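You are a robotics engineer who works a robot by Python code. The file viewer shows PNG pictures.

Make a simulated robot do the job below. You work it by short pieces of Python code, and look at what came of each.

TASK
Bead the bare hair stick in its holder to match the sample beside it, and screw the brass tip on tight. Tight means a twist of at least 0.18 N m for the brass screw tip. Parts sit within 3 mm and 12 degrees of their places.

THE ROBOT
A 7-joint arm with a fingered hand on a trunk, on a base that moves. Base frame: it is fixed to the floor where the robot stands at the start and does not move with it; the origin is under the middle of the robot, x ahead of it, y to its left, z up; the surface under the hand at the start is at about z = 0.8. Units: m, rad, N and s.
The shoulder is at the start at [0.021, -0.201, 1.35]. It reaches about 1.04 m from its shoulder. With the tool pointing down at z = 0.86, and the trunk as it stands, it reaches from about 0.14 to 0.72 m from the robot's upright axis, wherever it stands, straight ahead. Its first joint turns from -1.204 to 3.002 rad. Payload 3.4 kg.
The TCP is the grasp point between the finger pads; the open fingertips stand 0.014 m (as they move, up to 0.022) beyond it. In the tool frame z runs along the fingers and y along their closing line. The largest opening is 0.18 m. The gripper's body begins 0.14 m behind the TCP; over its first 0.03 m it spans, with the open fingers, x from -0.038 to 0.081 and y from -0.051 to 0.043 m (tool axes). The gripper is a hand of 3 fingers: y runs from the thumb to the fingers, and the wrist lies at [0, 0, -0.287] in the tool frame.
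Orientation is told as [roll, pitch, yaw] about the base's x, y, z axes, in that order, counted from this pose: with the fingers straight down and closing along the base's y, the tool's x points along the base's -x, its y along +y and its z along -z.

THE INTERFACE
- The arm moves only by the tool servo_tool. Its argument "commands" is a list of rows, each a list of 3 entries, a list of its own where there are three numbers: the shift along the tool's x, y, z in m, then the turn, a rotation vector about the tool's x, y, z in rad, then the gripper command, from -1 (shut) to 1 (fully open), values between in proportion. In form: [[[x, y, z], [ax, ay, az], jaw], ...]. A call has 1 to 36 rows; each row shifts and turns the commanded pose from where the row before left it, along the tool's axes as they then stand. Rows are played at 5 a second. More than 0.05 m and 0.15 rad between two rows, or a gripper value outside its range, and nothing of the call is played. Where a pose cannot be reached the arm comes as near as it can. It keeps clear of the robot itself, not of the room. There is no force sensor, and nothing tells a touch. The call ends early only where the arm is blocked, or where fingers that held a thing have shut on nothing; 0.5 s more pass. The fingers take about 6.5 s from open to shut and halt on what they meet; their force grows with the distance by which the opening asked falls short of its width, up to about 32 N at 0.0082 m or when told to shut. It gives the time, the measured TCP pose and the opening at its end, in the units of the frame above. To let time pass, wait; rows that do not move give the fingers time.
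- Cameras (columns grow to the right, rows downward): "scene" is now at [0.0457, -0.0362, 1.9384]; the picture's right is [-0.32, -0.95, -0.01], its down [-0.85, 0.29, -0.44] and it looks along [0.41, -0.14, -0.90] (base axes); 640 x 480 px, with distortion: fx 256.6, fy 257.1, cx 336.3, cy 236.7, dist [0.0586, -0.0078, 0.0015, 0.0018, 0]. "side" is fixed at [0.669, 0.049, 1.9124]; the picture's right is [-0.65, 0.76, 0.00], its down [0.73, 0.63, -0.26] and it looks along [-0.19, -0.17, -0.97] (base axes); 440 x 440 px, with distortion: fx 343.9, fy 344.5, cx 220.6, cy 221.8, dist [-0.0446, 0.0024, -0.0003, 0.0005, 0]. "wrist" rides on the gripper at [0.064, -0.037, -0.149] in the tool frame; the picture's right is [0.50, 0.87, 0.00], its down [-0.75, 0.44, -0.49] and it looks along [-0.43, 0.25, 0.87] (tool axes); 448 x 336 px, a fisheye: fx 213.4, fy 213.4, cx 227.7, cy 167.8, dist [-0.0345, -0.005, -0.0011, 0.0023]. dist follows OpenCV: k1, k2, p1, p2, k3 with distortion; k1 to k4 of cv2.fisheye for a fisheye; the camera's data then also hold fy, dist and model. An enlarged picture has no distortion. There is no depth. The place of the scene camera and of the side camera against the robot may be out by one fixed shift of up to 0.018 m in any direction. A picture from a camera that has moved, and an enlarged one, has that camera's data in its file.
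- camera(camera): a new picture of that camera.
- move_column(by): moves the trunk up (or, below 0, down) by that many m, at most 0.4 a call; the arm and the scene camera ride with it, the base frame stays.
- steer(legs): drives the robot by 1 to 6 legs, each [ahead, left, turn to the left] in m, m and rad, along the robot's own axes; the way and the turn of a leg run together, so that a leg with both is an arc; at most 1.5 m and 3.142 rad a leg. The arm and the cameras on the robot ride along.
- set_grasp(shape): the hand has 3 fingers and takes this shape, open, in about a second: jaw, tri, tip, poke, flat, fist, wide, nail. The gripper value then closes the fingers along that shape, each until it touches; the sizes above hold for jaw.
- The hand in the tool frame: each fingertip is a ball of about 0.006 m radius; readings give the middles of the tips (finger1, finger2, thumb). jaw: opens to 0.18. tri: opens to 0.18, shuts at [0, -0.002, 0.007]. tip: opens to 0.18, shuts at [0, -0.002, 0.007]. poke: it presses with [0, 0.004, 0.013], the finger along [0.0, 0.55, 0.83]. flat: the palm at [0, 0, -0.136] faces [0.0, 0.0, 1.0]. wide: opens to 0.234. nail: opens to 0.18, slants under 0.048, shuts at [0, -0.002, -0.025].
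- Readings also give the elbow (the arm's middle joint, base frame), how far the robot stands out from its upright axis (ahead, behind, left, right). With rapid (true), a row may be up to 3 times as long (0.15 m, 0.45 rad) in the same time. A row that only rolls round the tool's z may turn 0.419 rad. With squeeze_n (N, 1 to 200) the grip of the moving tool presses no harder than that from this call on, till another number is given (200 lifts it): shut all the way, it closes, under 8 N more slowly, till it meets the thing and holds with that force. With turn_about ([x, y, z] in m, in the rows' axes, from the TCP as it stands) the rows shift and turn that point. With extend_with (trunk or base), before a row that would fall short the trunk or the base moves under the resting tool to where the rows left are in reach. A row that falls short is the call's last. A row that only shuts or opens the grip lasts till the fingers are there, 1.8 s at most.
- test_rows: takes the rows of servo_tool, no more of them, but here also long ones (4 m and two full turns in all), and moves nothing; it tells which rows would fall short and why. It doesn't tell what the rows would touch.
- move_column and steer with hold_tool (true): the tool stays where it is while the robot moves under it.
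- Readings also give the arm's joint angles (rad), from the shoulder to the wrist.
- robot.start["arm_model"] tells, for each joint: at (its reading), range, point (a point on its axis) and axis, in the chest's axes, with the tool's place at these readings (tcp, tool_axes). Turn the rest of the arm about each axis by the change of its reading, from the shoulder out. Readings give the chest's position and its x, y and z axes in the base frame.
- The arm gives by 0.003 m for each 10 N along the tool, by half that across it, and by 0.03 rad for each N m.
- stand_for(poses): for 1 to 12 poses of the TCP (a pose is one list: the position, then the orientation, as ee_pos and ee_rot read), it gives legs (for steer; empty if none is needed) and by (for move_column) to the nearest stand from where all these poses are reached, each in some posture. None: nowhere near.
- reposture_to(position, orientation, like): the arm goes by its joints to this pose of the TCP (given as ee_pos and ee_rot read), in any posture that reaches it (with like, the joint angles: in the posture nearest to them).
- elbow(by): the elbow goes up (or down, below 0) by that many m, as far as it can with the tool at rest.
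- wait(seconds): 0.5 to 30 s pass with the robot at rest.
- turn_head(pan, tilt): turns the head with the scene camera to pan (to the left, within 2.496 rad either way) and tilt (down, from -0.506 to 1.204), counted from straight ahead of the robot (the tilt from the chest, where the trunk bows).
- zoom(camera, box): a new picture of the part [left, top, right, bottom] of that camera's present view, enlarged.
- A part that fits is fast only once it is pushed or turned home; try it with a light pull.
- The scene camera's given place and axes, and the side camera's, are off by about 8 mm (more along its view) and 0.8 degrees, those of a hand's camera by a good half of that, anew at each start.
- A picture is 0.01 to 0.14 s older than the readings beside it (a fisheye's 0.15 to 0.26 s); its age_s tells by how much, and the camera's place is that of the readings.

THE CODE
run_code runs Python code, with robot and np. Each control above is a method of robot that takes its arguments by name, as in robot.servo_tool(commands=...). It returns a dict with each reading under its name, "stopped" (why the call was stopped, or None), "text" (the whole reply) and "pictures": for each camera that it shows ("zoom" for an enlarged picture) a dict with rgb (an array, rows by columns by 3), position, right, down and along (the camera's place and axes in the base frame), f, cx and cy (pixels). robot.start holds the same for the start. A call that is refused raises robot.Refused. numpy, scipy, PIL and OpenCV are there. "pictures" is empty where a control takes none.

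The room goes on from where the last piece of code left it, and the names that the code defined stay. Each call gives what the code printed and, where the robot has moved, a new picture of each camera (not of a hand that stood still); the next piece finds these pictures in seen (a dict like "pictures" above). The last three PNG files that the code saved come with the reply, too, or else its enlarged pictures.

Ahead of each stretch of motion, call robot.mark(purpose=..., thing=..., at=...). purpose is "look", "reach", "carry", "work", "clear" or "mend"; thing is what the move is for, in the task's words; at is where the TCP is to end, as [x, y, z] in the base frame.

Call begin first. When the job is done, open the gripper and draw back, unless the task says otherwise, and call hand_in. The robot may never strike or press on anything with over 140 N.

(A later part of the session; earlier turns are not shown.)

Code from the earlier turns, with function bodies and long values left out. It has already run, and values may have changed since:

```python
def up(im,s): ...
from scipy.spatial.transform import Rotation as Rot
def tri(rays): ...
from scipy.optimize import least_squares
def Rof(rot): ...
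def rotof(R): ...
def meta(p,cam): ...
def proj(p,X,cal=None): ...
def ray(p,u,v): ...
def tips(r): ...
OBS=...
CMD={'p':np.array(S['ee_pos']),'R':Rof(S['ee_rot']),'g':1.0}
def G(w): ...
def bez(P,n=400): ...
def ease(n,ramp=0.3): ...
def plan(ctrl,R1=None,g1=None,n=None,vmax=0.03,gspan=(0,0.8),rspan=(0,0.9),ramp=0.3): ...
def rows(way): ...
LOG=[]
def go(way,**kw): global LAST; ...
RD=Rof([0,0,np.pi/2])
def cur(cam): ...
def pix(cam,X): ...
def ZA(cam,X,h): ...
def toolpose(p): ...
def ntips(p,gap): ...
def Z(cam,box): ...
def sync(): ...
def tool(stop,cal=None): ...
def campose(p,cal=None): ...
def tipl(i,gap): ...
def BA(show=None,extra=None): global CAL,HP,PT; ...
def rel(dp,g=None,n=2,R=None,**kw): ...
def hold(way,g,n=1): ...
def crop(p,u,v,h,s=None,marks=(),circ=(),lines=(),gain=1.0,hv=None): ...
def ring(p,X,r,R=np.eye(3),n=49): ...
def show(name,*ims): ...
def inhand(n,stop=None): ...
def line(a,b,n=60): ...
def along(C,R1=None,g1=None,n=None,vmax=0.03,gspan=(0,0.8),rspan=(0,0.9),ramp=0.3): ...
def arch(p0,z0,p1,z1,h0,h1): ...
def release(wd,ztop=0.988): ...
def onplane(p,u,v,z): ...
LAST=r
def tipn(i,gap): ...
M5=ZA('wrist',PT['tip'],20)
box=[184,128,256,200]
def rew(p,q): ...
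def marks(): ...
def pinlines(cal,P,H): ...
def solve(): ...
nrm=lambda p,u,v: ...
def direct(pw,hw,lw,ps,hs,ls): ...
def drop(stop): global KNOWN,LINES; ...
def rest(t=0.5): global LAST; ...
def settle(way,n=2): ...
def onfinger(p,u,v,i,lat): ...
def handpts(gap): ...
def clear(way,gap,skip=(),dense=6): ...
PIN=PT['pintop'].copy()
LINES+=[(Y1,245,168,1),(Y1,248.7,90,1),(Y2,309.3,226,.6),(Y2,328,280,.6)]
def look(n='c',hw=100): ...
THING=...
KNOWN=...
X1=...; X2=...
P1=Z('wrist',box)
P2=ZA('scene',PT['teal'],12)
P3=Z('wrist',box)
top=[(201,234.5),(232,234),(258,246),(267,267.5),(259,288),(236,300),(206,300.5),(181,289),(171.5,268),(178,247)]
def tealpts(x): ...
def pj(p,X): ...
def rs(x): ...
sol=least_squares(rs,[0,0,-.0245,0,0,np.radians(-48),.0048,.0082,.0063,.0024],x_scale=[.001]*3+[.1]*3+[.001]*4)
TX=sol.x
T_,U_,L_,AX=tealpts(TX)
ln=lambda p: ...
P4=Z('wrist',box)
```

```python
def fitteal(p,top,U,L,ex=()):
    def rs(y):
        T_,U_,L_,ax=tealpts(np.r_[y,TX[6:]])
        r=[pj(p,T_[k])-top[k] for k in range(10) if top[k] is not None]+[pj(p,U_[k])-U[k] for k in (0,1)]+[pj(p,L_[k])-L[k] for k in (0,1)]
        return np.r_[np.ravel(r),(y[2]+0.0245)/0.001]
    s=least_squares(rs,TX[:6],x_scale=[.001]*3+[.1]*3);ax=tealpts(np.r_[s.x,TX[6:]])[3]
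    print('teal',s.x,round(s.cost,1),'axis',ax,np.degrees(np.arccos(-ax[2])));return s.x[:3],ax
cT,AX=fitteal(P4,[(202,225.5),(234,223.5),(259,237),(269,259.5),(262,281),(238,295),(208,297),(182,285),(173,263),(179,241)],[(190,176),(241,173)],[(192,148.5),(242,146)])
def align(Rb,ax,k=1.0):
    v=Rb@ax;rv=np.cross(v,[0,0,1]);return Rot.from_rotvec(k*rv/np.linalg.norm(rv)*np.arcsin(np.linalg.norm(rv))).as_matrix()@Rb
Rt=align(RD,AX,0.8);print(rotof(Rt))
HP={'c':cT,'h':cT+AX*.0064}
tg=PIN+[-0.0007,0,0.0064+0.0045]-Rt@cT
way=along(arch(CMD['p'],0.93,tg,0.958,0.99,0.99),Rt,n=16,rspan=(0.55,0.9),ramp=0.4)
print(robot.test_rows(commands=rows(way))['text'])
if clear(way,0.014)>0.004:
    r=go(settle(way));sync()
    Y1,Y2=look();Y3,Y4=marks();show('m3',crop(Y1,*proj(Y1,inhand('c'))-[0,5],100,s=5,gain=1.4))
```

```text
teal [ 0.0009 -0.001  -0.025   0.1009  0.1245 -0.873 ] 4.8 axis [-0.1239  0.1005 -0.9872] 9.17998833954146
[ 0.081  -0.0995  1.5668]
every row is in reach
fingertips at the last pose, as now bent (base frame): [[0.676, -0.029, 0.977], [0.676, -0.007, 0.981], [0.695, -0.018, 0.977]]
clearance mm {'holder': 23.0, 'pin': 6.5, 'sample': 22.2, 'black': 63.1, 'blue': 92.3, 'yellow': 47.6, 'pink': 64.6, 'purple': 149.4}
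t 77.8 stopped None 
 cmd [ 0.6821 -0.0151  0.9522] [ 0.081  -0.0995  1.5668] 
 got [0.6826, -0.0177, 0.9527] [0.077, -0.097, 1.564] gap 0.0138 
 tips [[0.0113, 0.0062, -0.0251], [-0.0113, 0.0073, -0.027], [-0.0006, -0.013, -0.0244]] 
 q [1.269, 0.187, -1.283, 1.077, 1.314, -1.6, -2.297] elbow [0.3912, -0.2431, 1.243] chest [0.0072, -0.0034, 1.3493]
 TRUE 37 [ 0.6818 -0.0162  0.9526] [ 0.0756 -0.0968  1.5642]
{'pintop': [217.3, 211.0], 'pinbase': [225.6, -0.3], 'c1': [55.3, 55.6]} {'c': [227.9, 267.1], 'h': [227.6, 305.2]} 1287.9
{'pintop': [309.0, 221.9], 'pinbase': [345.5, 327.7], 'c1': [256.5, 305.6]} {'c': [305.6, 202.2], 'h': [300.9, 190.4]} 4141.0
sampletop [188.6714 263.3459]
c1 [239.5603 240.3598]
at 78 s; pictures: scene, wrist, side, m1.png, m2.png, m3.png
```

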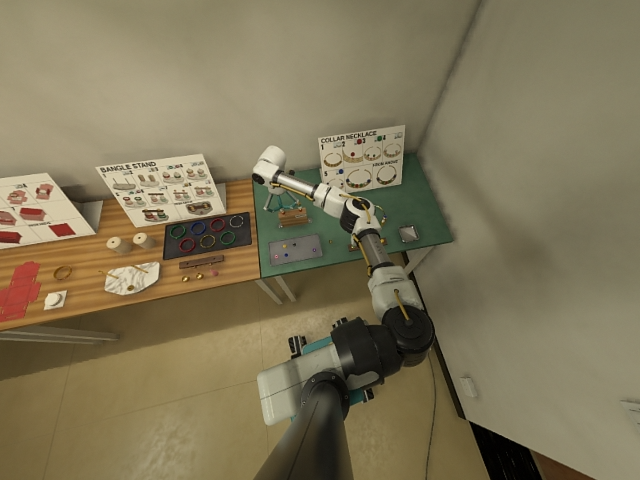

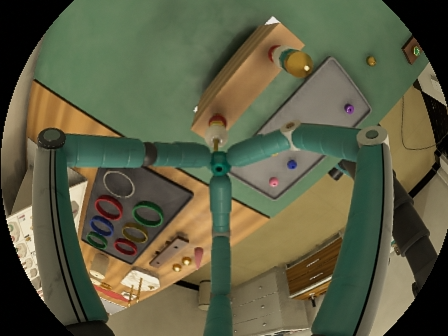

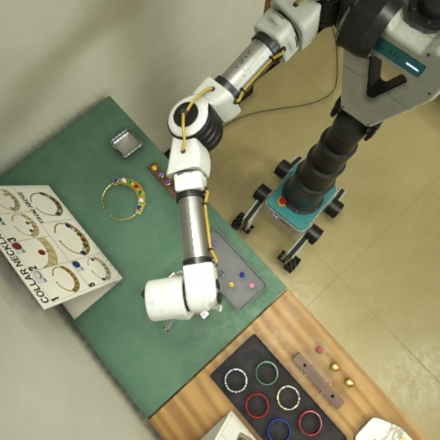

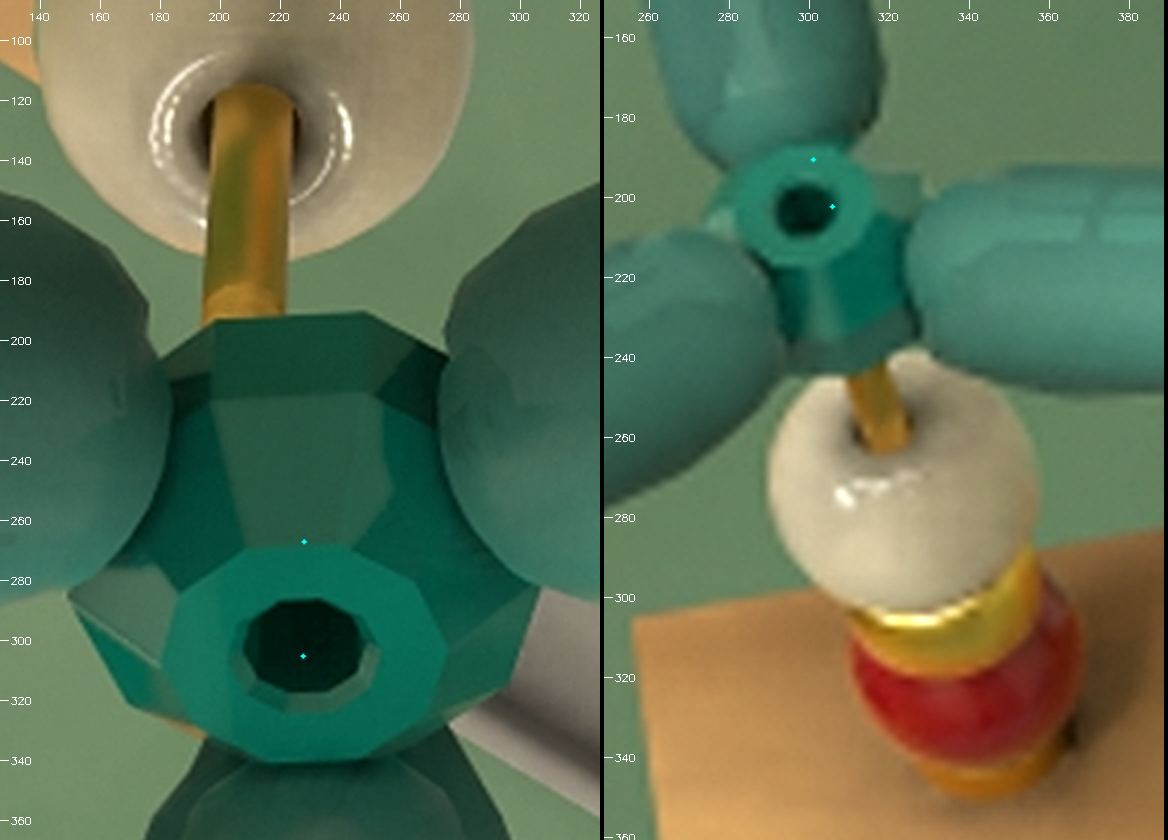

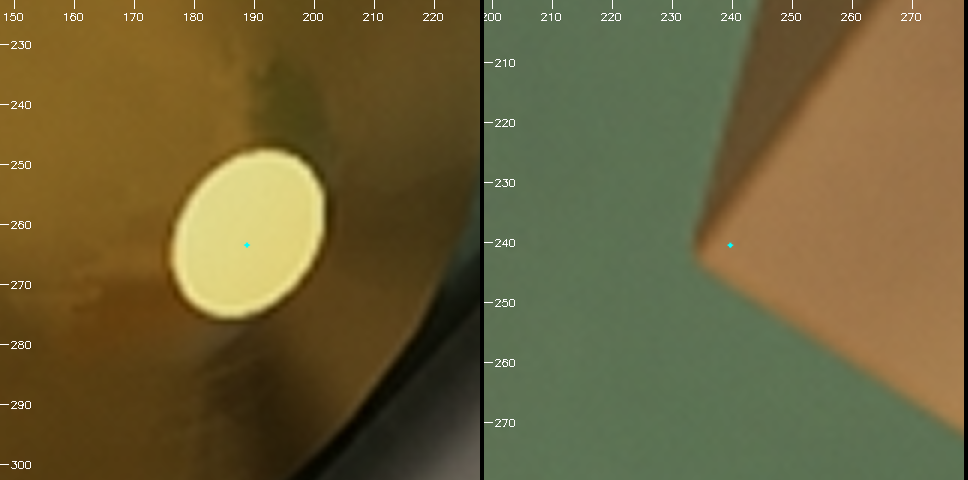

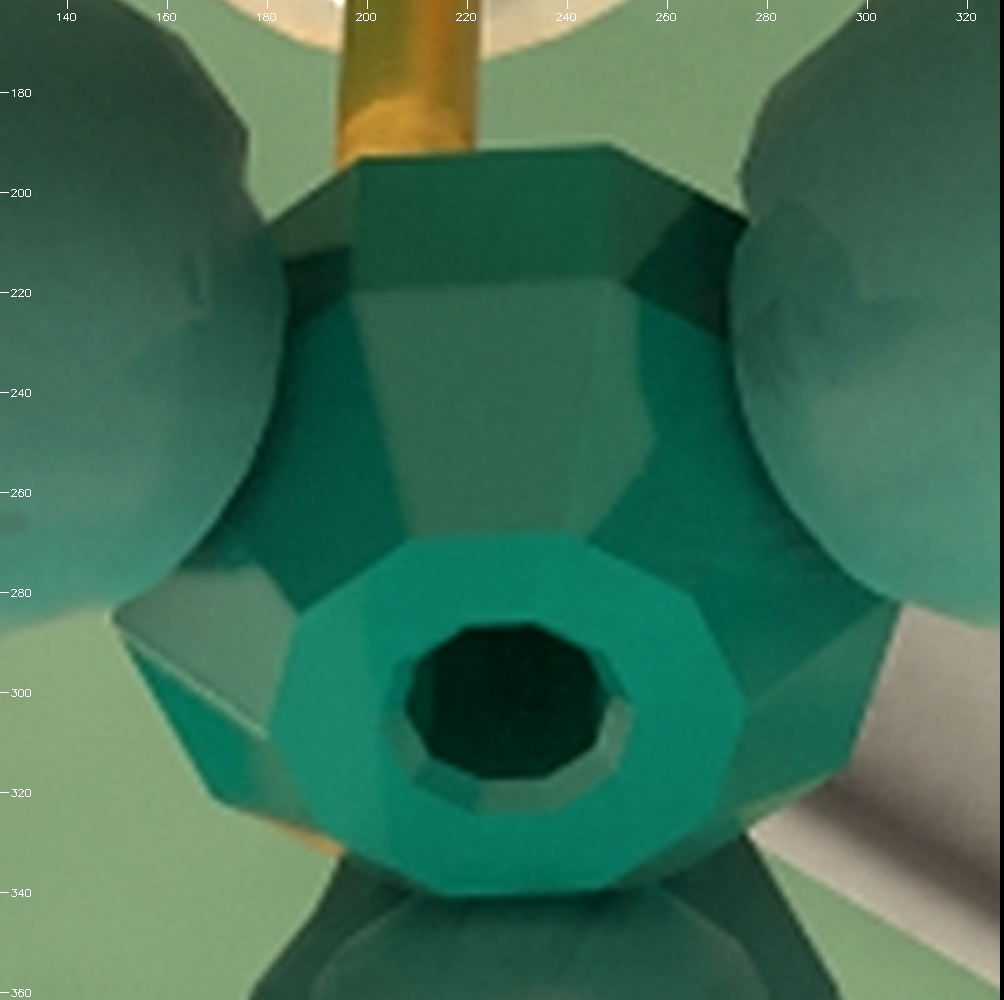

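```python
LINES+=[(Y1,208.3,188,1),(Y1,211,130,1),(Y2,315.5,246,.8),(Y2,319.5,258,.8)]
OBS['sampletop']+=[(Y3,189,261.5,1.5)];OBS['c1']+=[(Y4,232.5,242.5,1.5),(Y2,255.5,305.5)]
HOBS={'h':[(Y1,228,304.3,1),(Y2,298.5,202.2,.6)]}
solve()
cT,AX=fitteal(Y1,[(209.5,269),(242,268),(266,282),(276,303.5),(269,325),(246,339),(214,340.5),(189,329),(180,307),(186,284.5)],[(197,220),(248,217)],[(198.5,193),(248.5,190.3)])
o,R,_=tool(len(LOG));print('axis in world',R@AX)
HP['c']=HP['h']-AX*.0064;HP['m']=HP['h']-AX*.0128
print('mouth',(inhand('m')-PT['pintop'])*1000)
print(direct(Y1,(228,304.3),(208.3,188),Y2,(298.5,202.2),(315.5,246)))
```

```text
cost 109.53878032432303 605
wrist [ 0.005   0.0047  0.0071 -0.0011  0.0003  0.0015]
('t', 37) [-0.001  -0.0001 -0.0011  0.0001 -0.0001  0.001 ]
('s', 37) [-0.0002 -0.0004 -0.0001]
pintop [ 0.6858 -0.0186  0.9658] [(-1.1, -0.9), (0.1, 0.1), (0.1, 0.0), (-0.3, 0.1), (0.5, -1.0), (-0.5, 0.2)]
in hand h [-0.0009  0.0001 -0.0292] [(-0.2, 0.1), (0.2, 0.1)]
lines [-0.   0.1 -0.6 -0.5  0.4 -0.  -0.6 -0.4 -0.1  0.6  0.4  0.6 -0.2 -0.2  0.6  0.9 -0.  -0.2]
h - pintop (mm) [-2.9849  0.3137 14.7012]
teal [ 0.001  -0.0011 -0.0252  0.1093  0.1203 -0.8675] 7.8 axis [-0.1198  0.1089 -0.9868] 9.314569318317668
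axis in world [-0.034   0.0234  0.9991]
mouth [-2.5499  0.0144  1.9121]
normals [[0.9, 0.43], [0.03, -1.0]] lateral mm [-2.75 -0.45]
[-3.2108  0.347 ]
at 78 s; pictures: none, as the robot has not moved
```

```python
R1=align(CMD['R'],AX,0.8);dp=np.array([0.00265,0,0.0002])+CMD['R']@HP['m']-R1@HP['m']
HM=HP.pop('m')
r=go(settle(rel(dp,n=2,R=R1,rspan=(0,1))));sync()
Y1,Y2=look();Y3,Y4=marks()
```

```text
t 78.9 stopped None 
 cmd [ 0.684  -0.0159  0.9529] [ 0.103  -0.1154  1.5613] 
 got [0.6838, -0.0162, 0.9532] [0.101, -0.116, 1.562] gap 0.0138 
 tips [[0.01, 0.0065, -0.0241], [-0.0113, 0.0073, -0.027], [-0.0006, -0.013, -0.0244]] 
 q [1.274, 0.168, -1.269, 1.023, 1.339, -1.606, -2.334] elbow [0.3919, -0.2345, 1.2457] chest [0.0072, -0.0034, 1.3493]
 TRUE 38 [ 0.6827 -0.0148  0.9533] [ 0.1018 -0.1188  1.5637]
{'pintop': [230.8, 211.0], 'pinbase': [231.1, -9.6], 'c1': [59.9, 46.4]} {'h': [227.4, 310.4], 'c': [227.1, 273.0]} 1285.6
{'pintop': [308.7, 221.6], 'pinbase': [345.3, 327.6], 'c1': [256.4, 305.5]} {'h': [293.4, 192.0], 'c': [297.8, 204.2]} 4141.0
sampletop [188.4968 264.5971]
c1 [238.3361 236.6478]
at 79 s; pictures: scene, wrist, side, m1.png, m2.png
```

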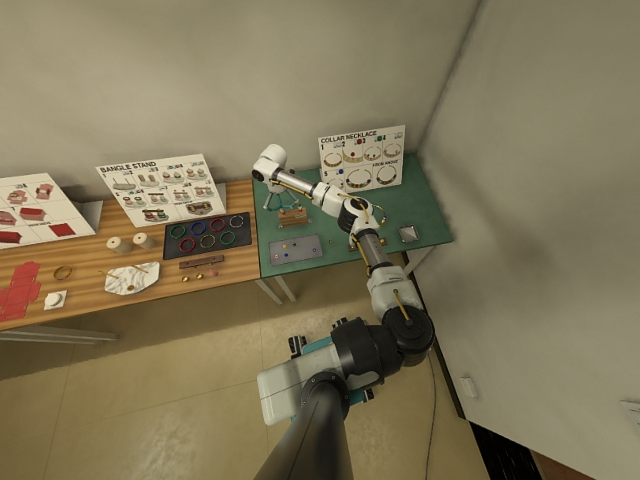

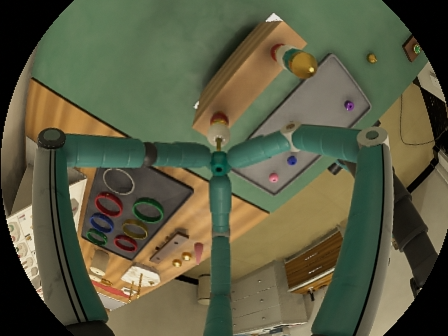

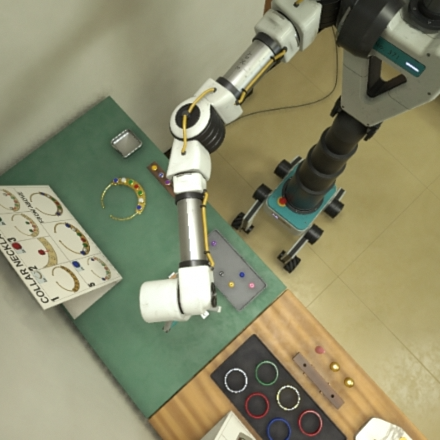

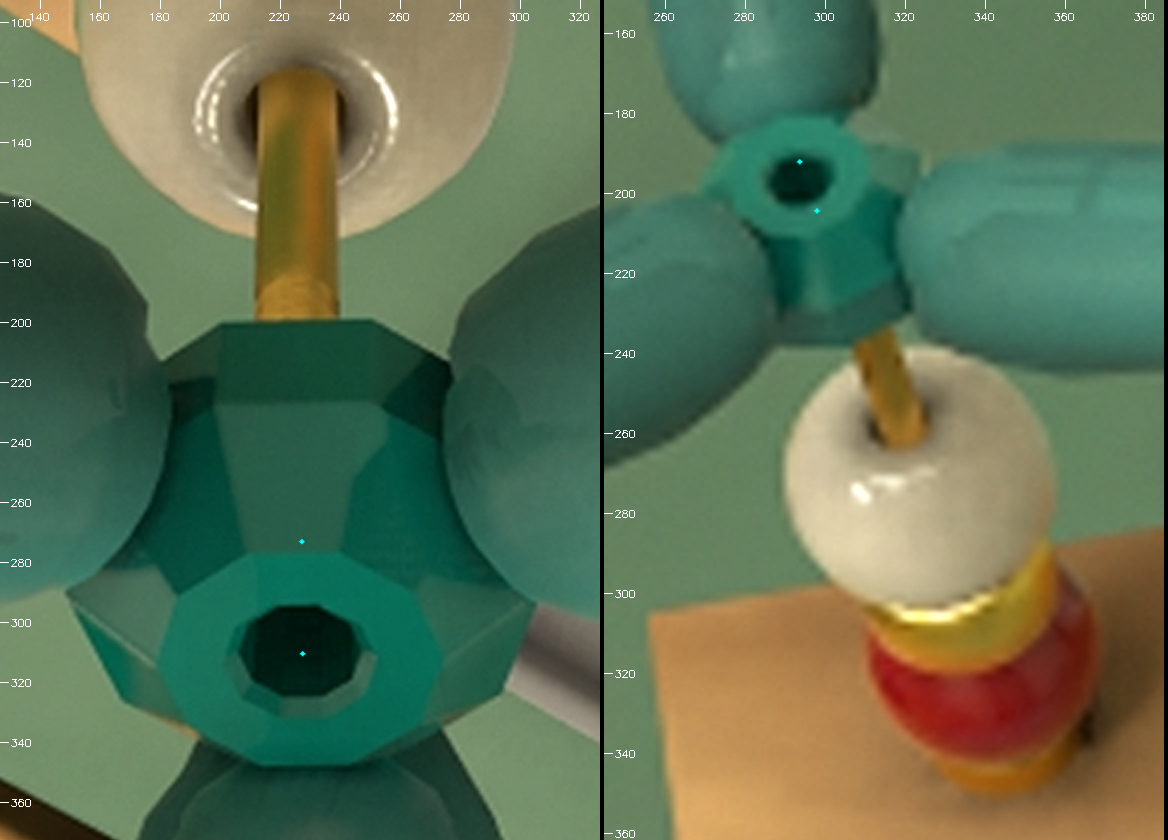

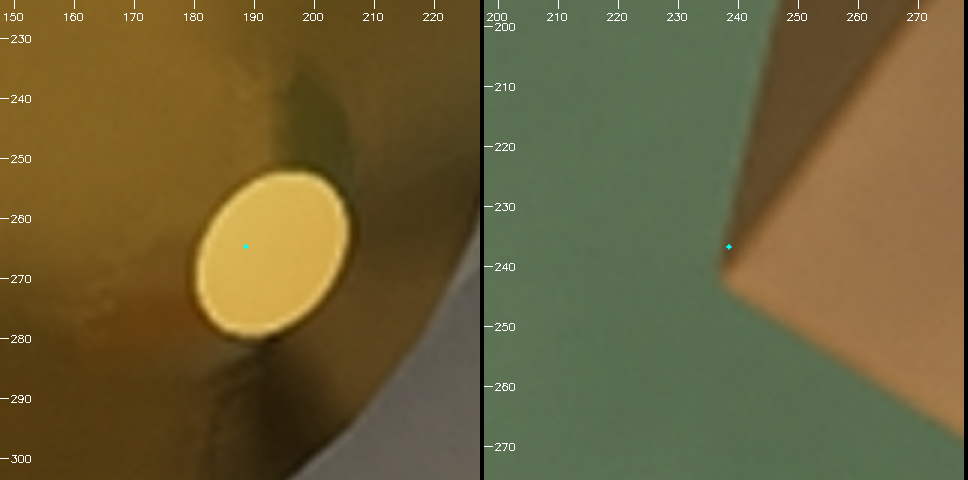

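```python
LINES+=[(Y1,225.8,194,1),(Y1,226.2,130,1),(Y2,312.7,240,.8),(Y2,319.3,258,.8)]
OBS['sampletop']+=[(Y3,193,266,1.5)];OBS['c1']+=[(Y4,236,243,1.5),(Y2,255.3,305.5)]
HOBS['h']+=[(Y1,227.2,312,1),(Y2,293.7,195.8,.6)]
solve()
print(direct(Y1,(227.2,312),(225.8,194),Y2,(293.7,195.8),(312.7,240)))
cT,AX=fitteal(Y1,[(209,276.5),(240,276.5),(265,290),(274.5,311.5),(267,333),(243,347),(212,347.5),(188,336),(179.5,314),(186,291.5)],[(198.5,226.5),(250,226)],[(201,200),(251,198.7)])
print('axis in world',tool(len(LOG))[1]@AX)
```

```text
cost 114.84976183461946 628
wrist [ 0.005   0.0047  0.0071 -0.0011  0.0002  0.0014]
('t', 38) [-0.0004 -0.0002 -0.0014 -0.     -0.0005  0.0002]
('s', 38) [-0.0001 -0.0004 -0.0001]
pintop [ 0.6859 -0.0186  0.9659] [(-1.3, -0.9), (0.1, 0.3), (0.1, 0.0), (-0.4, 0.1), (0.4, -1.0), (-0.6, 0.3)]
in hand h [-0.0009  0.0001 -0.0293] [(-0.3, 0.9), (0.2, -0.0), (0.1, -0.8), (-0.0, 0.1)]
lines [-0.1  0.  -0.8 -0.5  0.5 -0.  -0.7 -0.5 -0.   0.6  0.3  0.5 -0.1 -0.2  0.4  0.7  0.1 -0.1  0.6  0.7 -0.6 -0.2]
h - pintop (mm) [-0.7595  1.0456 15.0898]
Traceback (most recent call last):
  File "code68", line 5, in <module>
    print(direct(Y1,(227.2,312),(225.8,194),Y2,(293.7,195.8),(312.7,240)))
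          ~~~~~~^^^^^^^^^^^^^^^^^^^^^^^^^^^^^^^^^^^^^^^^^^^^^^^^^^^^^^^^^
  File "code46", line 9, in direct
    _,dh=ray(p,*h);A.append(n[:2]);b_.append(n@dh*np.linalg.norm(inhand('c')-o))
                                                                 ~~~~~~^^^^^
  File "code19", line 7, in inhand
    o,R,_=tool(len(LOG) if stop is None else stop);return o+R@HP[n]
                                                              ~~^^^
KeyError: 'c'
at 79 s; pictures: none, as the robot has not moved
```

```python
cT,AX=fitteal(Y1,[(209,276.5),(240,276.5),(265,290),(274.5,311.5),(267,333),(243,347),(212,347.5),(188,336),(179.5,314),(186,291.5)],[(198.5,226.5),(250,226)],[(201,200),(251,198.7)])
HP['c']=HP['h']-AX*.0064
o,R,_=tool(len(LOG));mo=o+R@(HP['h']-AX*.0128)-PT['pintop'];print('axis',R@AX,'mouth',mo*1000)
assert np.abs(mo[:2]).max()<0.0015
p0=CMD['p'];Rr=CMD['R']
way=[(p0+[-mo[0],-mo[1],-dz],Rr,-1) for dz in (0.0003,0.0015,0.0035,0.006,0.009,0.012)]
r=go(settle(way));sync()
Y1,Y2=look()
```

```text
teal [ 0.0008 -0.0009 -0.0249  0.0885  0.1339 -0.8491] 6.1 axis [-0.1333  0.0881 -0.9872] 9.194343172751912
axis [0.0122 0.0148 0.9998] mouth [-0.9158  0.8561  2.2922]
t 81.1 stopped None 
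 cmd [ 0.6836 -0.0156  0.9413] [ 0.1018 -0.1188  1.5637] 
 got [0.6846, -0.0174, 0.9394] [0.101, -0.116, 1.562] gap 0.0137 
 tips [[0.0117, 0.0074, -0.0246], [-0.0113, 0.0073, -0.027], [-0.0006, -0.013, -0.0244]] 
 q [1.26, 0.159, -1.276, 0.997, 1.33, -1.587, -2.349] elbow [0.3897, -0.2309, 1.2403] chest [0.0073, -0.0034, 1.3493]
 TRUE 39 [ 0.6831 -0.016   0.939 ] [ 0.1007 -0.1179  1.5629]
{'pintop': [228.1, 292.6], 'pinbase': [229.5, 37.3], 'c1': [49.1, 94.5]} {'h': [227.7, 305.2], 'c': [228.9, 267.7]} 1287.9
{'pintop': [308.8, 221.6], 'pinbase': [345.5, 327.5], 'c1': [256.7, 305.4]} {'h': [307.4, 217.2], 'c': [312.1, 229.5]} 4141.0
at 81 s; pictures: scene, wrist, side, m1.png
```

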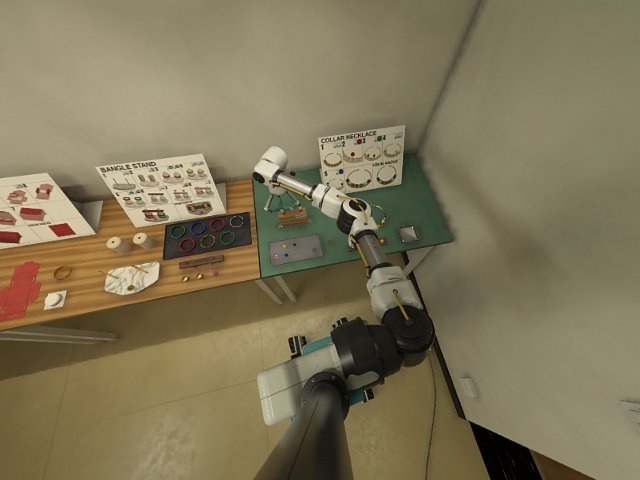

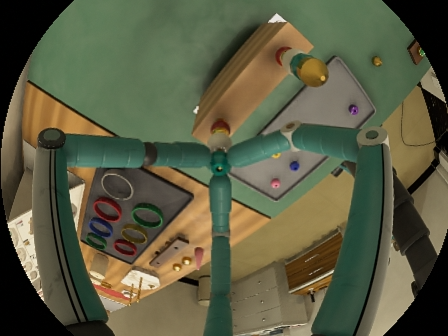

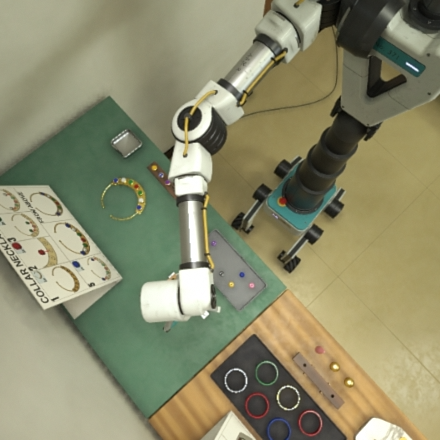

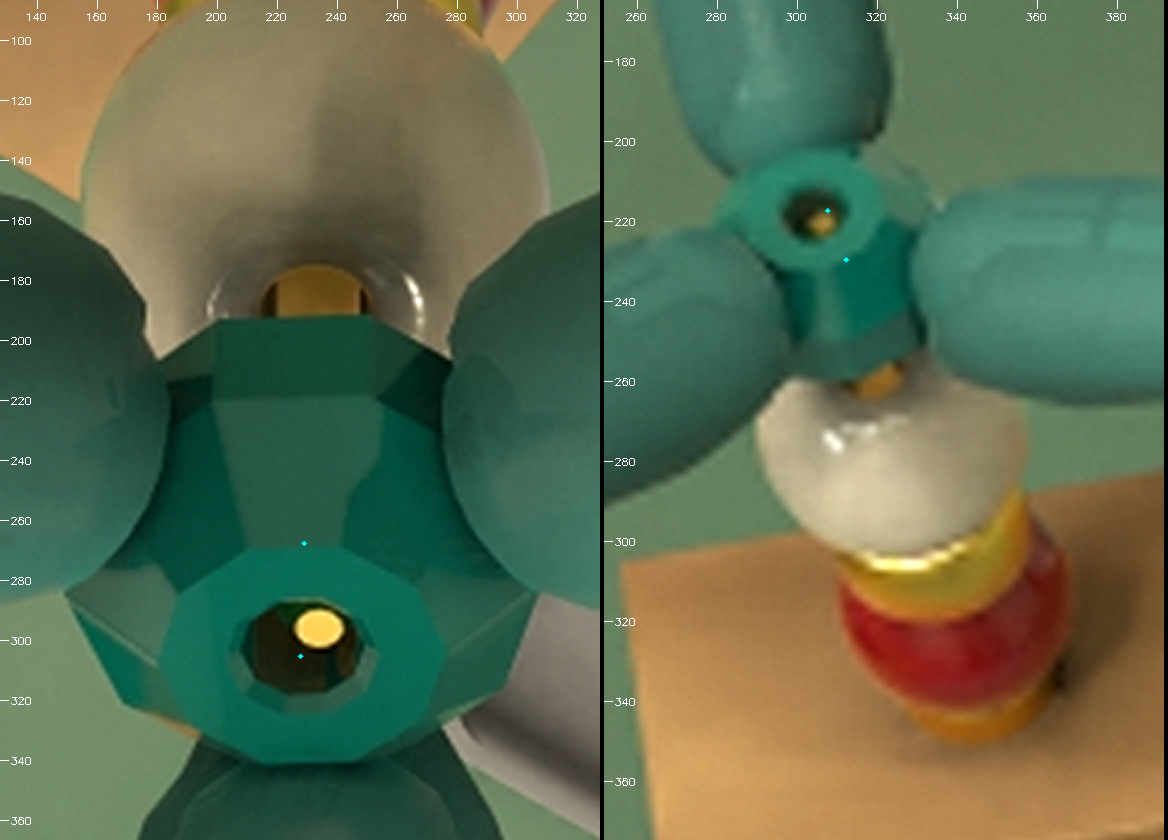

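```python
p0=CMD['p']
r=go(plan([p0+[-0.0004,-0.0002,-0.0075]],n=3));sync()
print(PT['tiptop'],PT['tip'])
tg=np.r_[PT['tiptop'][:2],0.8055-0.025+0.004]
p0=CMD['p']
mk=lambda:along(arch(CMD['p'],0.972,tg,0.83,1.02,1.03),RD,rspan=(0.1,0.5),n=17)
if clear(mk(),0.026)>0.005:
    robot.mark(purpose='clear',thing=THING,at=[p0[0],p0[1],0.972])
    go([(p0,CMD['R'],G(0.026))])
    THING='brass tip';robot.mark(purpose='reach',thing=THING,at=(tg-[0,0,.004]).tolist())
    r=go(settle(mk(),2));sync()
    W1=ZA('wrist',PT['tip'],44);W2=ZA('scene',PT['tip'],12);W3=ZA('scene',PIN+[0,-0.02,-0.02],13)
    o,R,_=tool(len(LOG))
    for p in (W1,W2): print({k:proj(p,PT[k]).round(1).tolist() for k in ('tip','tiptop')},[proj(p,o+R@tipn(i,.026)).round(0).tolist() for i in range(3)])
```

```text
t 82.3 stopped None 
 cmd [ 0.6827 -0.0162  0.9315] [ 0.1007 -0.1179  1.5629] 
 got [0.6826, -0.0174, 0.9331] [0.101, -0.116, 1.562] gap 0.0137 
 tips [[0.0117, 0.0074, -0.0246], [-0.0113, 0.0073, -0.027], [-0.0006, -0.013, -0.0244]] 
 q [1.25, 0.159, -1.278, 0.998, 1.323, -1.576, -2.351] elbow [0.3846, -0.2315, 1.2346] chest [0.0073, -0.0034, 1.3493]
 TRUE 40 [ 0.6825 -0.0145  0.9313] [ 0.1    -0.1172  1.5638]
[ 0.5203 -0.1933  0.8182] [ 0.5204 -0.1934  0.805 ]
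clearance mm {'holder': 42.8, 'pin': 9.0, 'sample': 11.3, 'black': 123.1, 'blue': 150.5, 'yellow': 161.5, 'pink': 192.2, 'purple': 25.9}
t 83.5 stopped None 
 cmd [ 0.6825 -0.0145  0.9313] [ 0.1    -0.1172  1.5638] 
 got [0.6826, -0.0174, 0.9332] [0.101, -0.116, 1.562] gap 0.0257 
 tips [[0.017, 0.0102, -0.0241], [-0.017, 0.0095, -0.0249], [-0.0003, -0.0189, -0.0249]] 
 q [1.25, 0.161, -1.278, 0.998, 1.323, -1.576, -2.349] elbow [0.3884, -0.2321, 1.2373] chest [0.0072, -0.0034, 1.3493]
t 87.7 stopped None 
 cmd [ 0.5203 -0.1933  0.7845] [-0.      0.      1.5708] 
 got [0.5191, -0.195, 0.7859] [0.006, 0.0, 1.567] gap 0.0257 
 tips [[0.017, 0.0102, -0.0241], [-0.0166, 0.0097, -0.0249], [-0.0003, -0.0189, -0.0249]] 
 q [0.901, 0.749, -1.412, 1.768, 1.028, -1.374, -2.101] elbow [0.2645, -0.4368, 1.1635] chest [0.0052, -0.0056, 1.348]
 TRUE 42 [ 0.5193 -0.1948  0.7842] [ 0.0049 -0.0005  1.5659]
{'tip': [225.8, 226.9], 'tiptop': [221.8, 278.8]} [[365.0, 171.0], [239.0, 356.0], [106.0, 172.0]]
{'tip': [324.0, 233.2], 'tiptop': [322.9, 215.6]} [[391.0, 240.0], [288.0, 272.0], [309.0, 175.0]]
at 88 s; pictures: scene, wrist, side, 282_zoom.png, 284_zoom.png, 285_zoom.png
```

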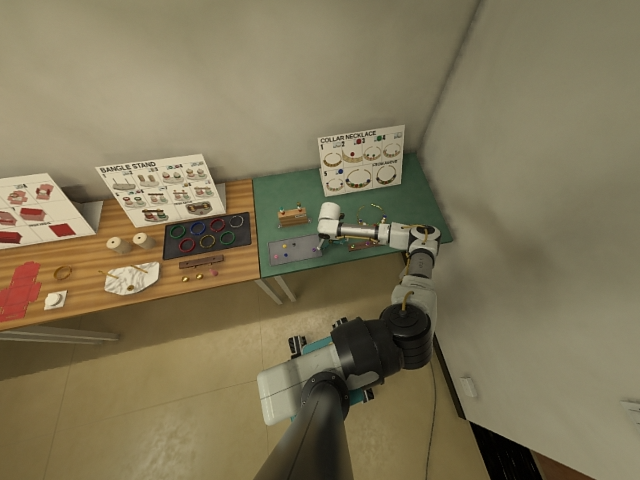

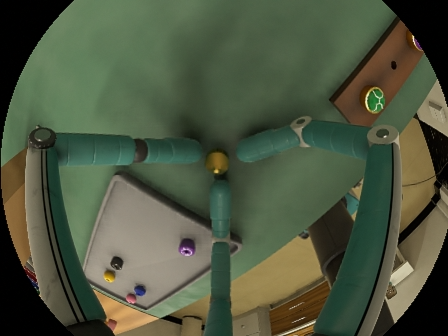

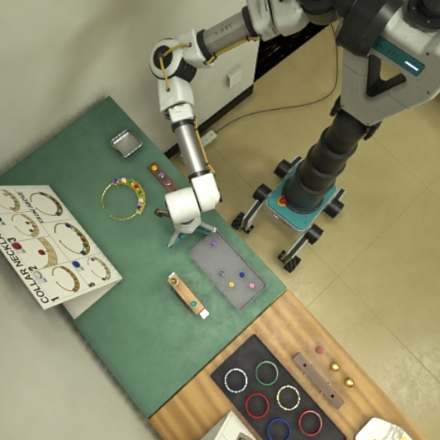

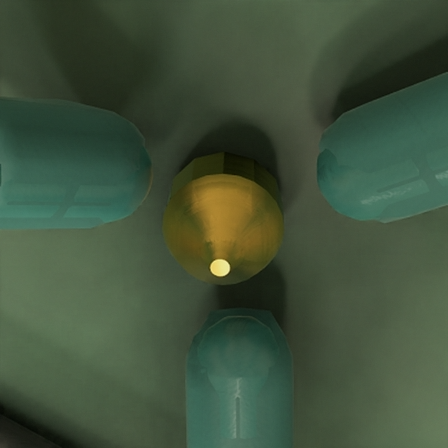

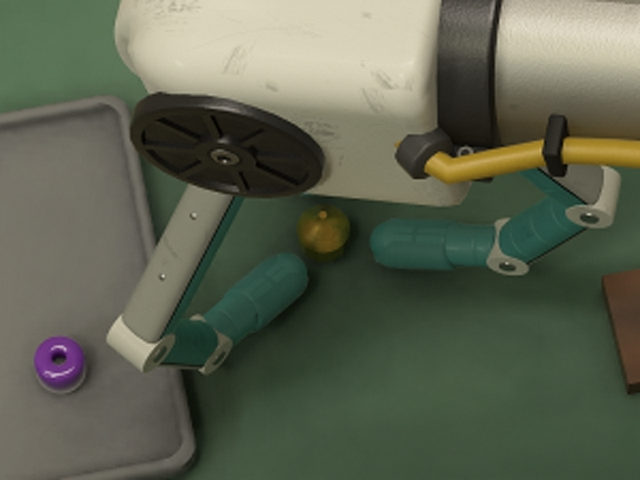

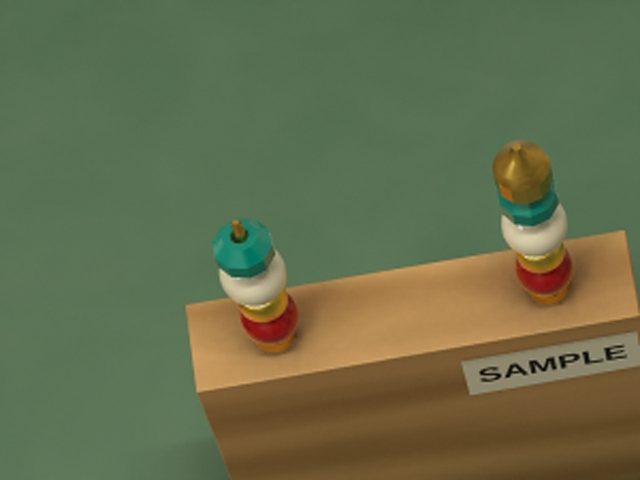

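```python
HOBS={};HP={}
OBS['tiptop']+=[(W1,220,267.5,1),(W2,323.3,214.3)]
KNOWN+=[(W1,364,171,tipn(0,.0257),3),(W1,239,358,tipn(1,.0257),3),(W1,106,172,tipn(2,.0257),3),(W2,390,243,tipn(0,.0257),2),(W2,288,274,tipn(1,.0257),2)]
BA(show=['tiptop'],extra=pinlines)
o,R,_=tool(len(LOG));tm=o+R@[0,0,-.025];print('tips middle',tm,PT['tiptop']-tm)
TT=PT['tiptop']
ln=lambda p:[ring(p,TT-[0,0,.0185],.0078),ring(p,TT-[0,0,.0105],.0078)]
show('m1',crop(W1,223,220,80,s=4,gain=2.0),crop(W1,223,220,80,s=4,gain=2.0,lines=ln(W1)))
show('m2',crop(M5,195,335,70,s=4,gain=1.8,lines=ln(M5)),crop(W2,324,233,40,s=7,gain=1.8,lines=ln(W2)))
```

```text
cost 115.35399560716888 640
wrist [ 0.005   0.0047  0.0072 -0.001   0.0002  0.001 ]
('t', 42) [-0.0006  0.0007  0.0004 -0.0002 -0.0001  0.    ]
('s', 42) [-0.0001  0.0002 -0.0001]
tiptop [ 0.5206 -0.1935  0.818 ] [(-0.3, 0.6), (-0.7, -0.2), (0.1, -1.4), (-0.5, 0.6), (0.4, 0.7)]
tips middle [ 0.5188 -0.1941  0.8096] [0.0018 0.0007 0.0084]
at 88 s; pictures: m1.png, m2.png
```

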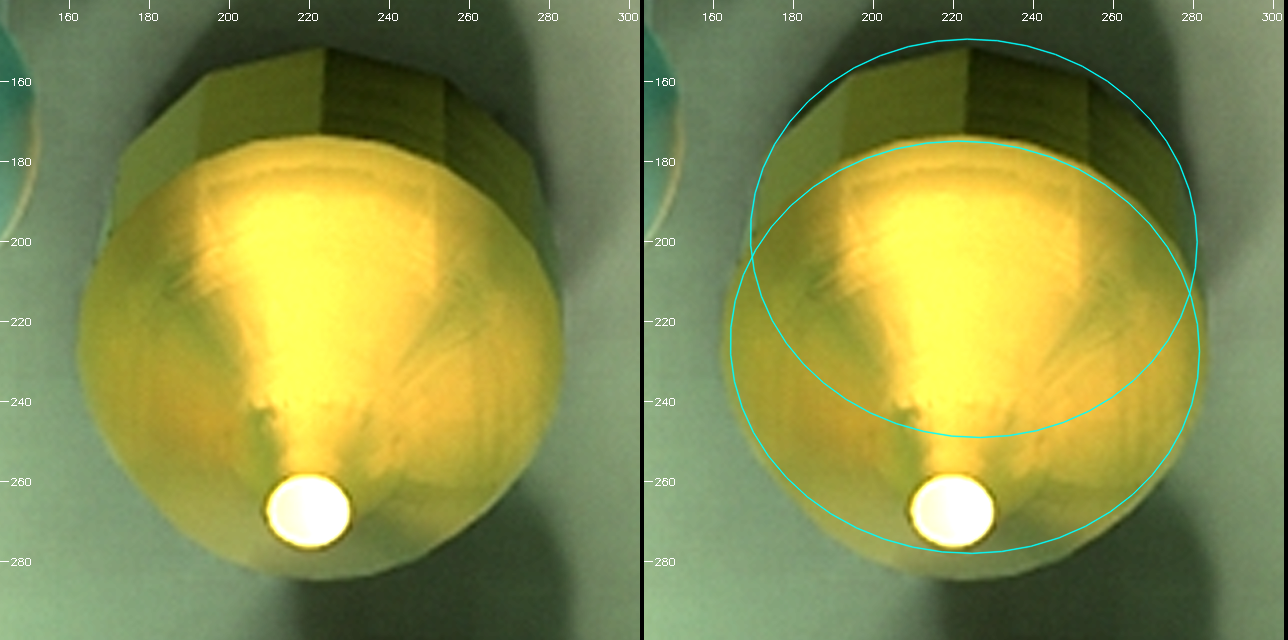

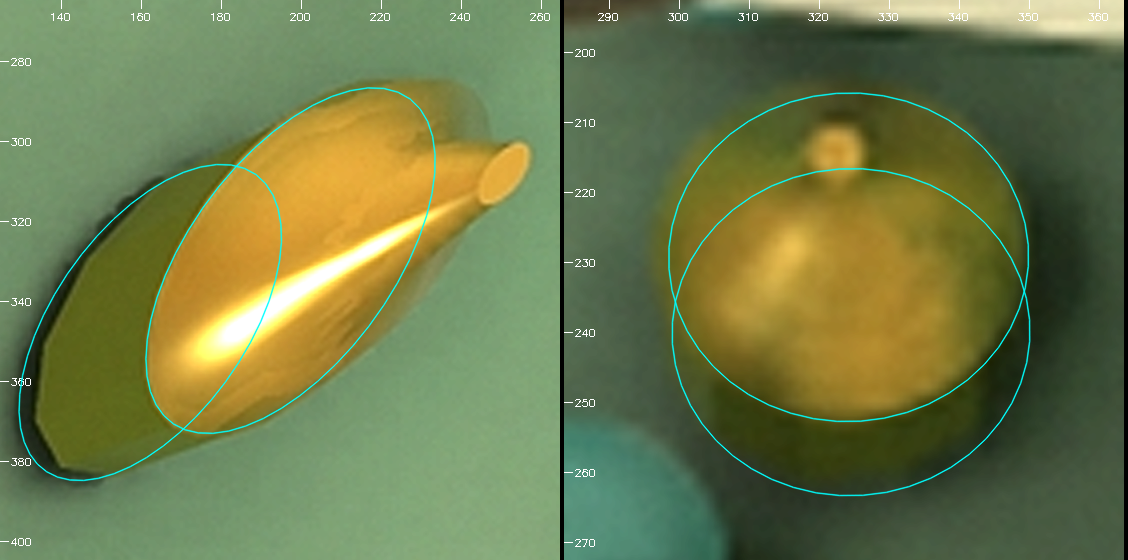

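```python
RB=Rof([0,0,np.radians(105)])
r=go(hold(rel([0.0018,0.0007,-0.0040],n=4,R=RB),-1,3),squeeze_n=6);sync()
X1=ZA('wrist',PT['tip'],36);X2=ZA('scene',PT['tip'],12)
o,R,_=tool(len(LOG))
for p in (X1,X2): print({k:proj(p,PT[k]).round(1).tolist() for k in ('tiptop',)},proj(p,o+R@[0,0,-.025]),proj(p,o+R@[0,0,-.0373]))
```

```text
t 90.1 stopped None 
 cmd [ 0.5211 -0.1941  0.7802] [0.     0.     1.8326] 
 got [0.5197, -0.1947, 0.7829] [0.004, 0.0, 1.832] gap 0.0131 
 tips [[0.0101, 0.0057, -0.0253], [-0.0113, 0.0071, -0.0267], [0.0, -0.0123, -0.0257]] 
 q [0.927, 0.749, -1.452, 1.765, 1.035, -1.351, -2.354] elbow [0.267, -0.4416, 1.169] chest [0.0052, -0.0055, 1.348]
 TRUE 43 [ 0.5202 -0.1924  0.7828] [0.0018 0.0002 1.8305]
{'tiptop': [221.0, 288.3]} [218.9216 246.2065] [214.9921 306.9578]
{'tiptop': [323.3, 215.2]} [320.8349 230.8948] [320.223 214.155]
at 90 s; pictures: scene, wrist, side, 289_zoom.png, 291_zoom.png
```

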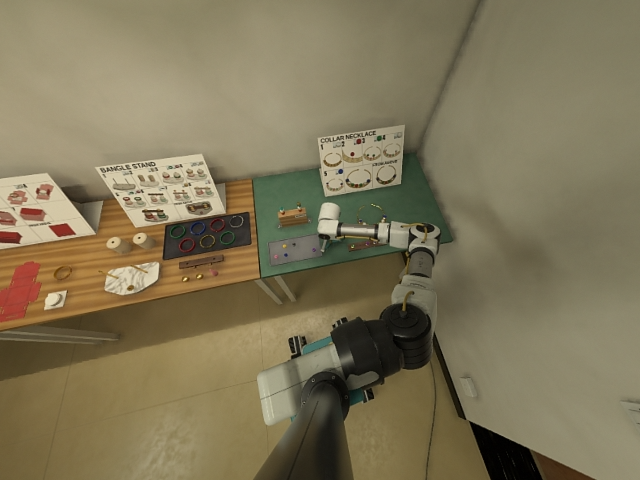

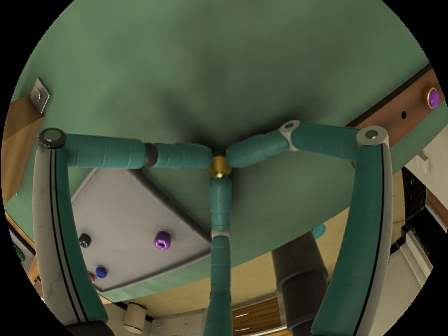

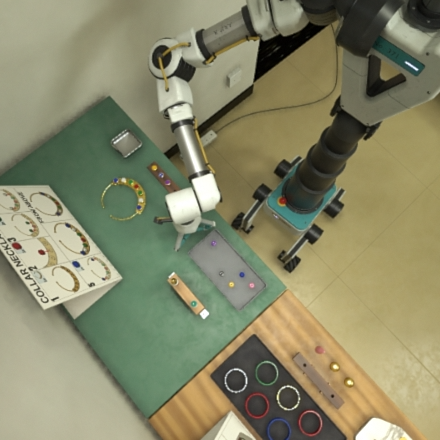

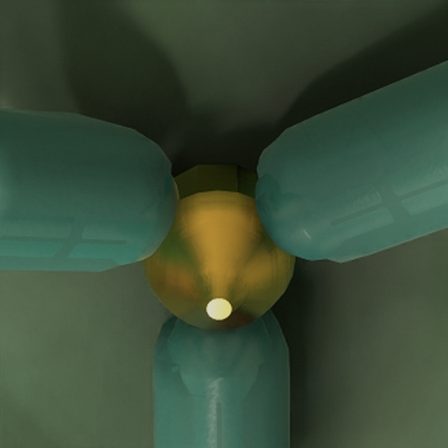

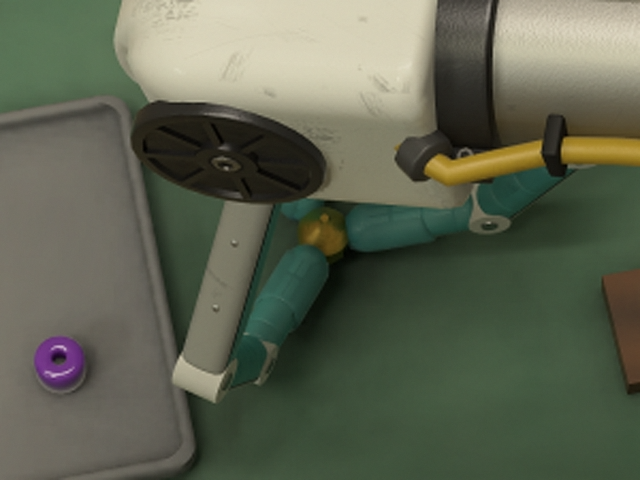

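```python
robot.mark(purpose='carry',thing=THING,at=[PIN[0],PIN[1],0.945])
r=go(settle(rel([0,0,0.010],n=3)));sync()
P1=Z('wrist',box)
show('m1',crop({'rgb':rew(X1,P1)},224,244,105,s=3,gain=1.6),crop(P1,224,244,105,s=3,gain=1.6))
```

```text
t 91.3 stopped None 
 cmd [ 0.5202 -0.1924  0.7928] [0.0018 0.0002 1.8305] 
 got [0.5201, -0.1937, 0.7952] [0.004, 0.0, 1.832] gap 0.0131 
 tips [[0.0101, 0.0057, -0.0253], [-0.0113, 0.0071, -0.0267], [0.0, -0.0123, -0.0257]] 
 q [0.937, 0.756, -1.445, 1.784, 1.045, -1.368, -2.349] elbow [0.2642, -0.4427, 1.1729] chest [0.0052, -0.0056, 1.348]
 TRUE 44 [ 0.5199 -0.1937  0.7939] [ 0.0017 -0.0012  1.8329]
at 91 s; pictures: scene, wrist, side, m1.png
```

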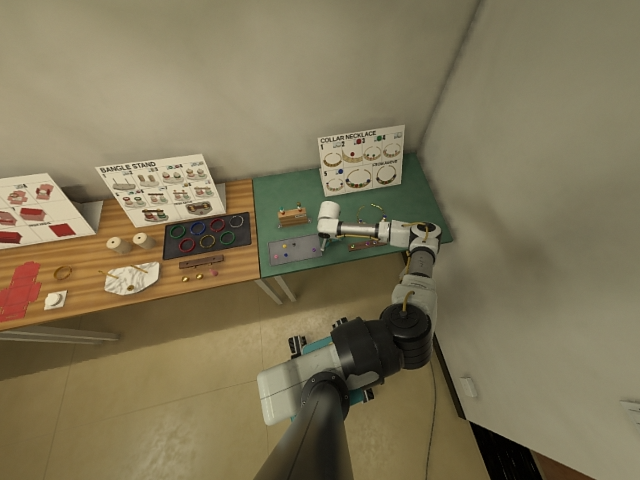

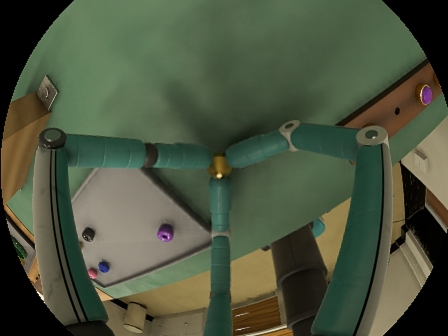

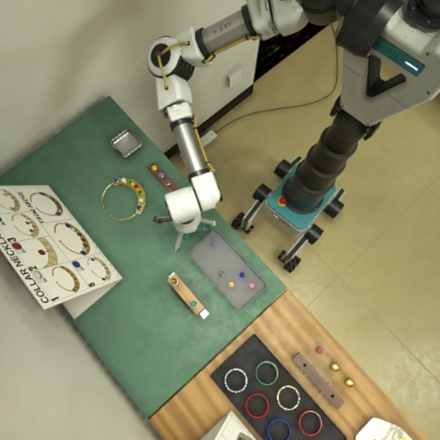

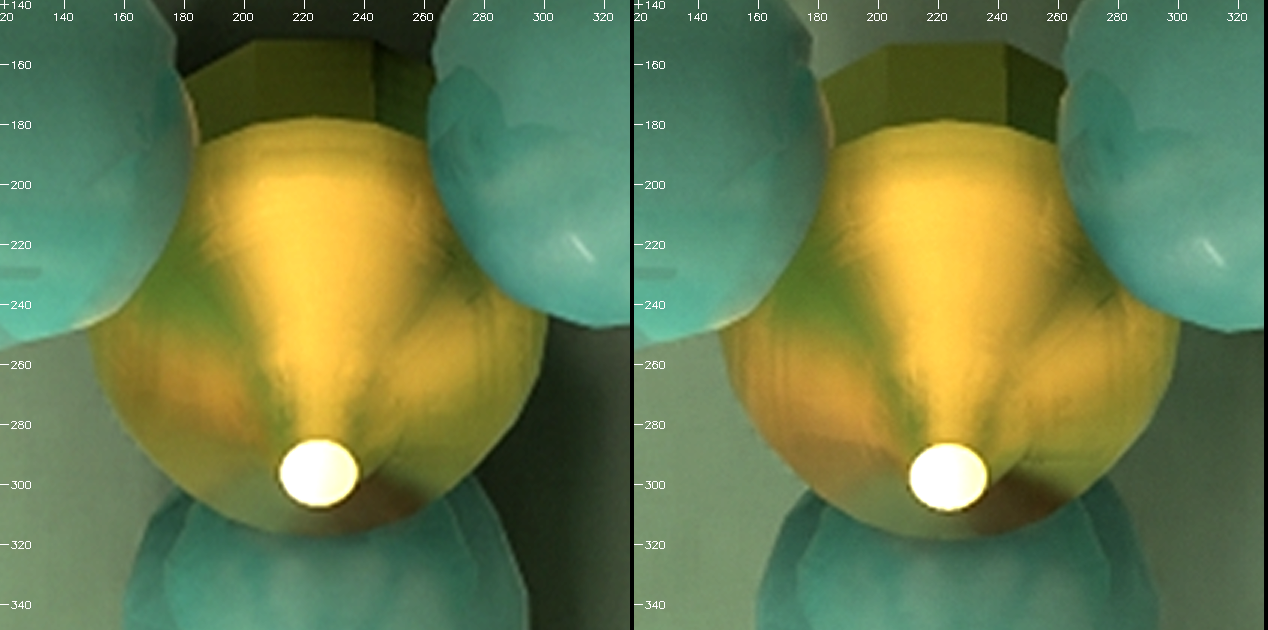

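```python
PIN=PT['pintop'].copy();print(PIN,PT['sampletop'])
HP={'c':np.array([0,0,-0.0265]),'h':np.array([0,0,-0.0365])}
RS=Rof([0,0,np.radians(100)])
tg=np.r_[PIN[:2]+[-0.0005,0],0.9525]
way=along(arch(CMD['p'],0.83,tg,0.962,1.03,1.06),RS,n=20,rspan=(0.2,0.8),ramp=0.4)
if clear(way,0.014)>0.005:
    r=go(settle(way));sync()
    Y1,Y2=look();Y3,Y4=marks()
```

```text
[ 0.6859 -0.0185  0.9659] [ 0.6749 -0.0982  0.9794]
clearance mm {'holder': 66.1, 'pin': 8.5, 'sample': 18.3, 'black': 141.3, 'blue': 172.3, 'yellow': 182.3, 'pink': 207.2, 'purple': 43.5}
t 95.7 stopped None 
 cmd [ 0.6854 -0.0185  0.9525] [0.     0.     1.7453] 
 got [0.6858, -0.019, 0.9513] [0.001, 0.004, 1.75] gap 0.0127 
 tips [[0.0106, 0.006, -0.0255], [-0.0121, 0.0057, -0.0248], [-0.0004, -0.0115, -0.0254]] 
 q [1.286, 0.19, -1.368, 1.154, 1.246, -1.587, -2.386] elbow [0.3901, -0.2434, 1.2491] chest [0.0057, -0.0031, 1.3491]
 TRUE 45 [ 0.6844 -0.0173  0.9511] [-0.001   0.0034  1.7485]
{'pintop': [224.9, 193.6], 'pinbase': [237.0, 25.0], 'c1': [56.3, 53.3]} {'c': [225.1, 259.7], 'h': [221.9, 309.3]} 1292.7
{'pintop': [308.8, 221.1], 'pinbase': [345.4, 327.0], 'c1': [256.6, 304.9]} {'c': [297.8, 204.3], 'h': [290.9, 184.8]} 4141.0
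sampletop [185.0401 257.6095]
c1 [233.2298 236.764 ]
at 96 s; pictures: scene, wrist, side, m1.png, m2.png
```

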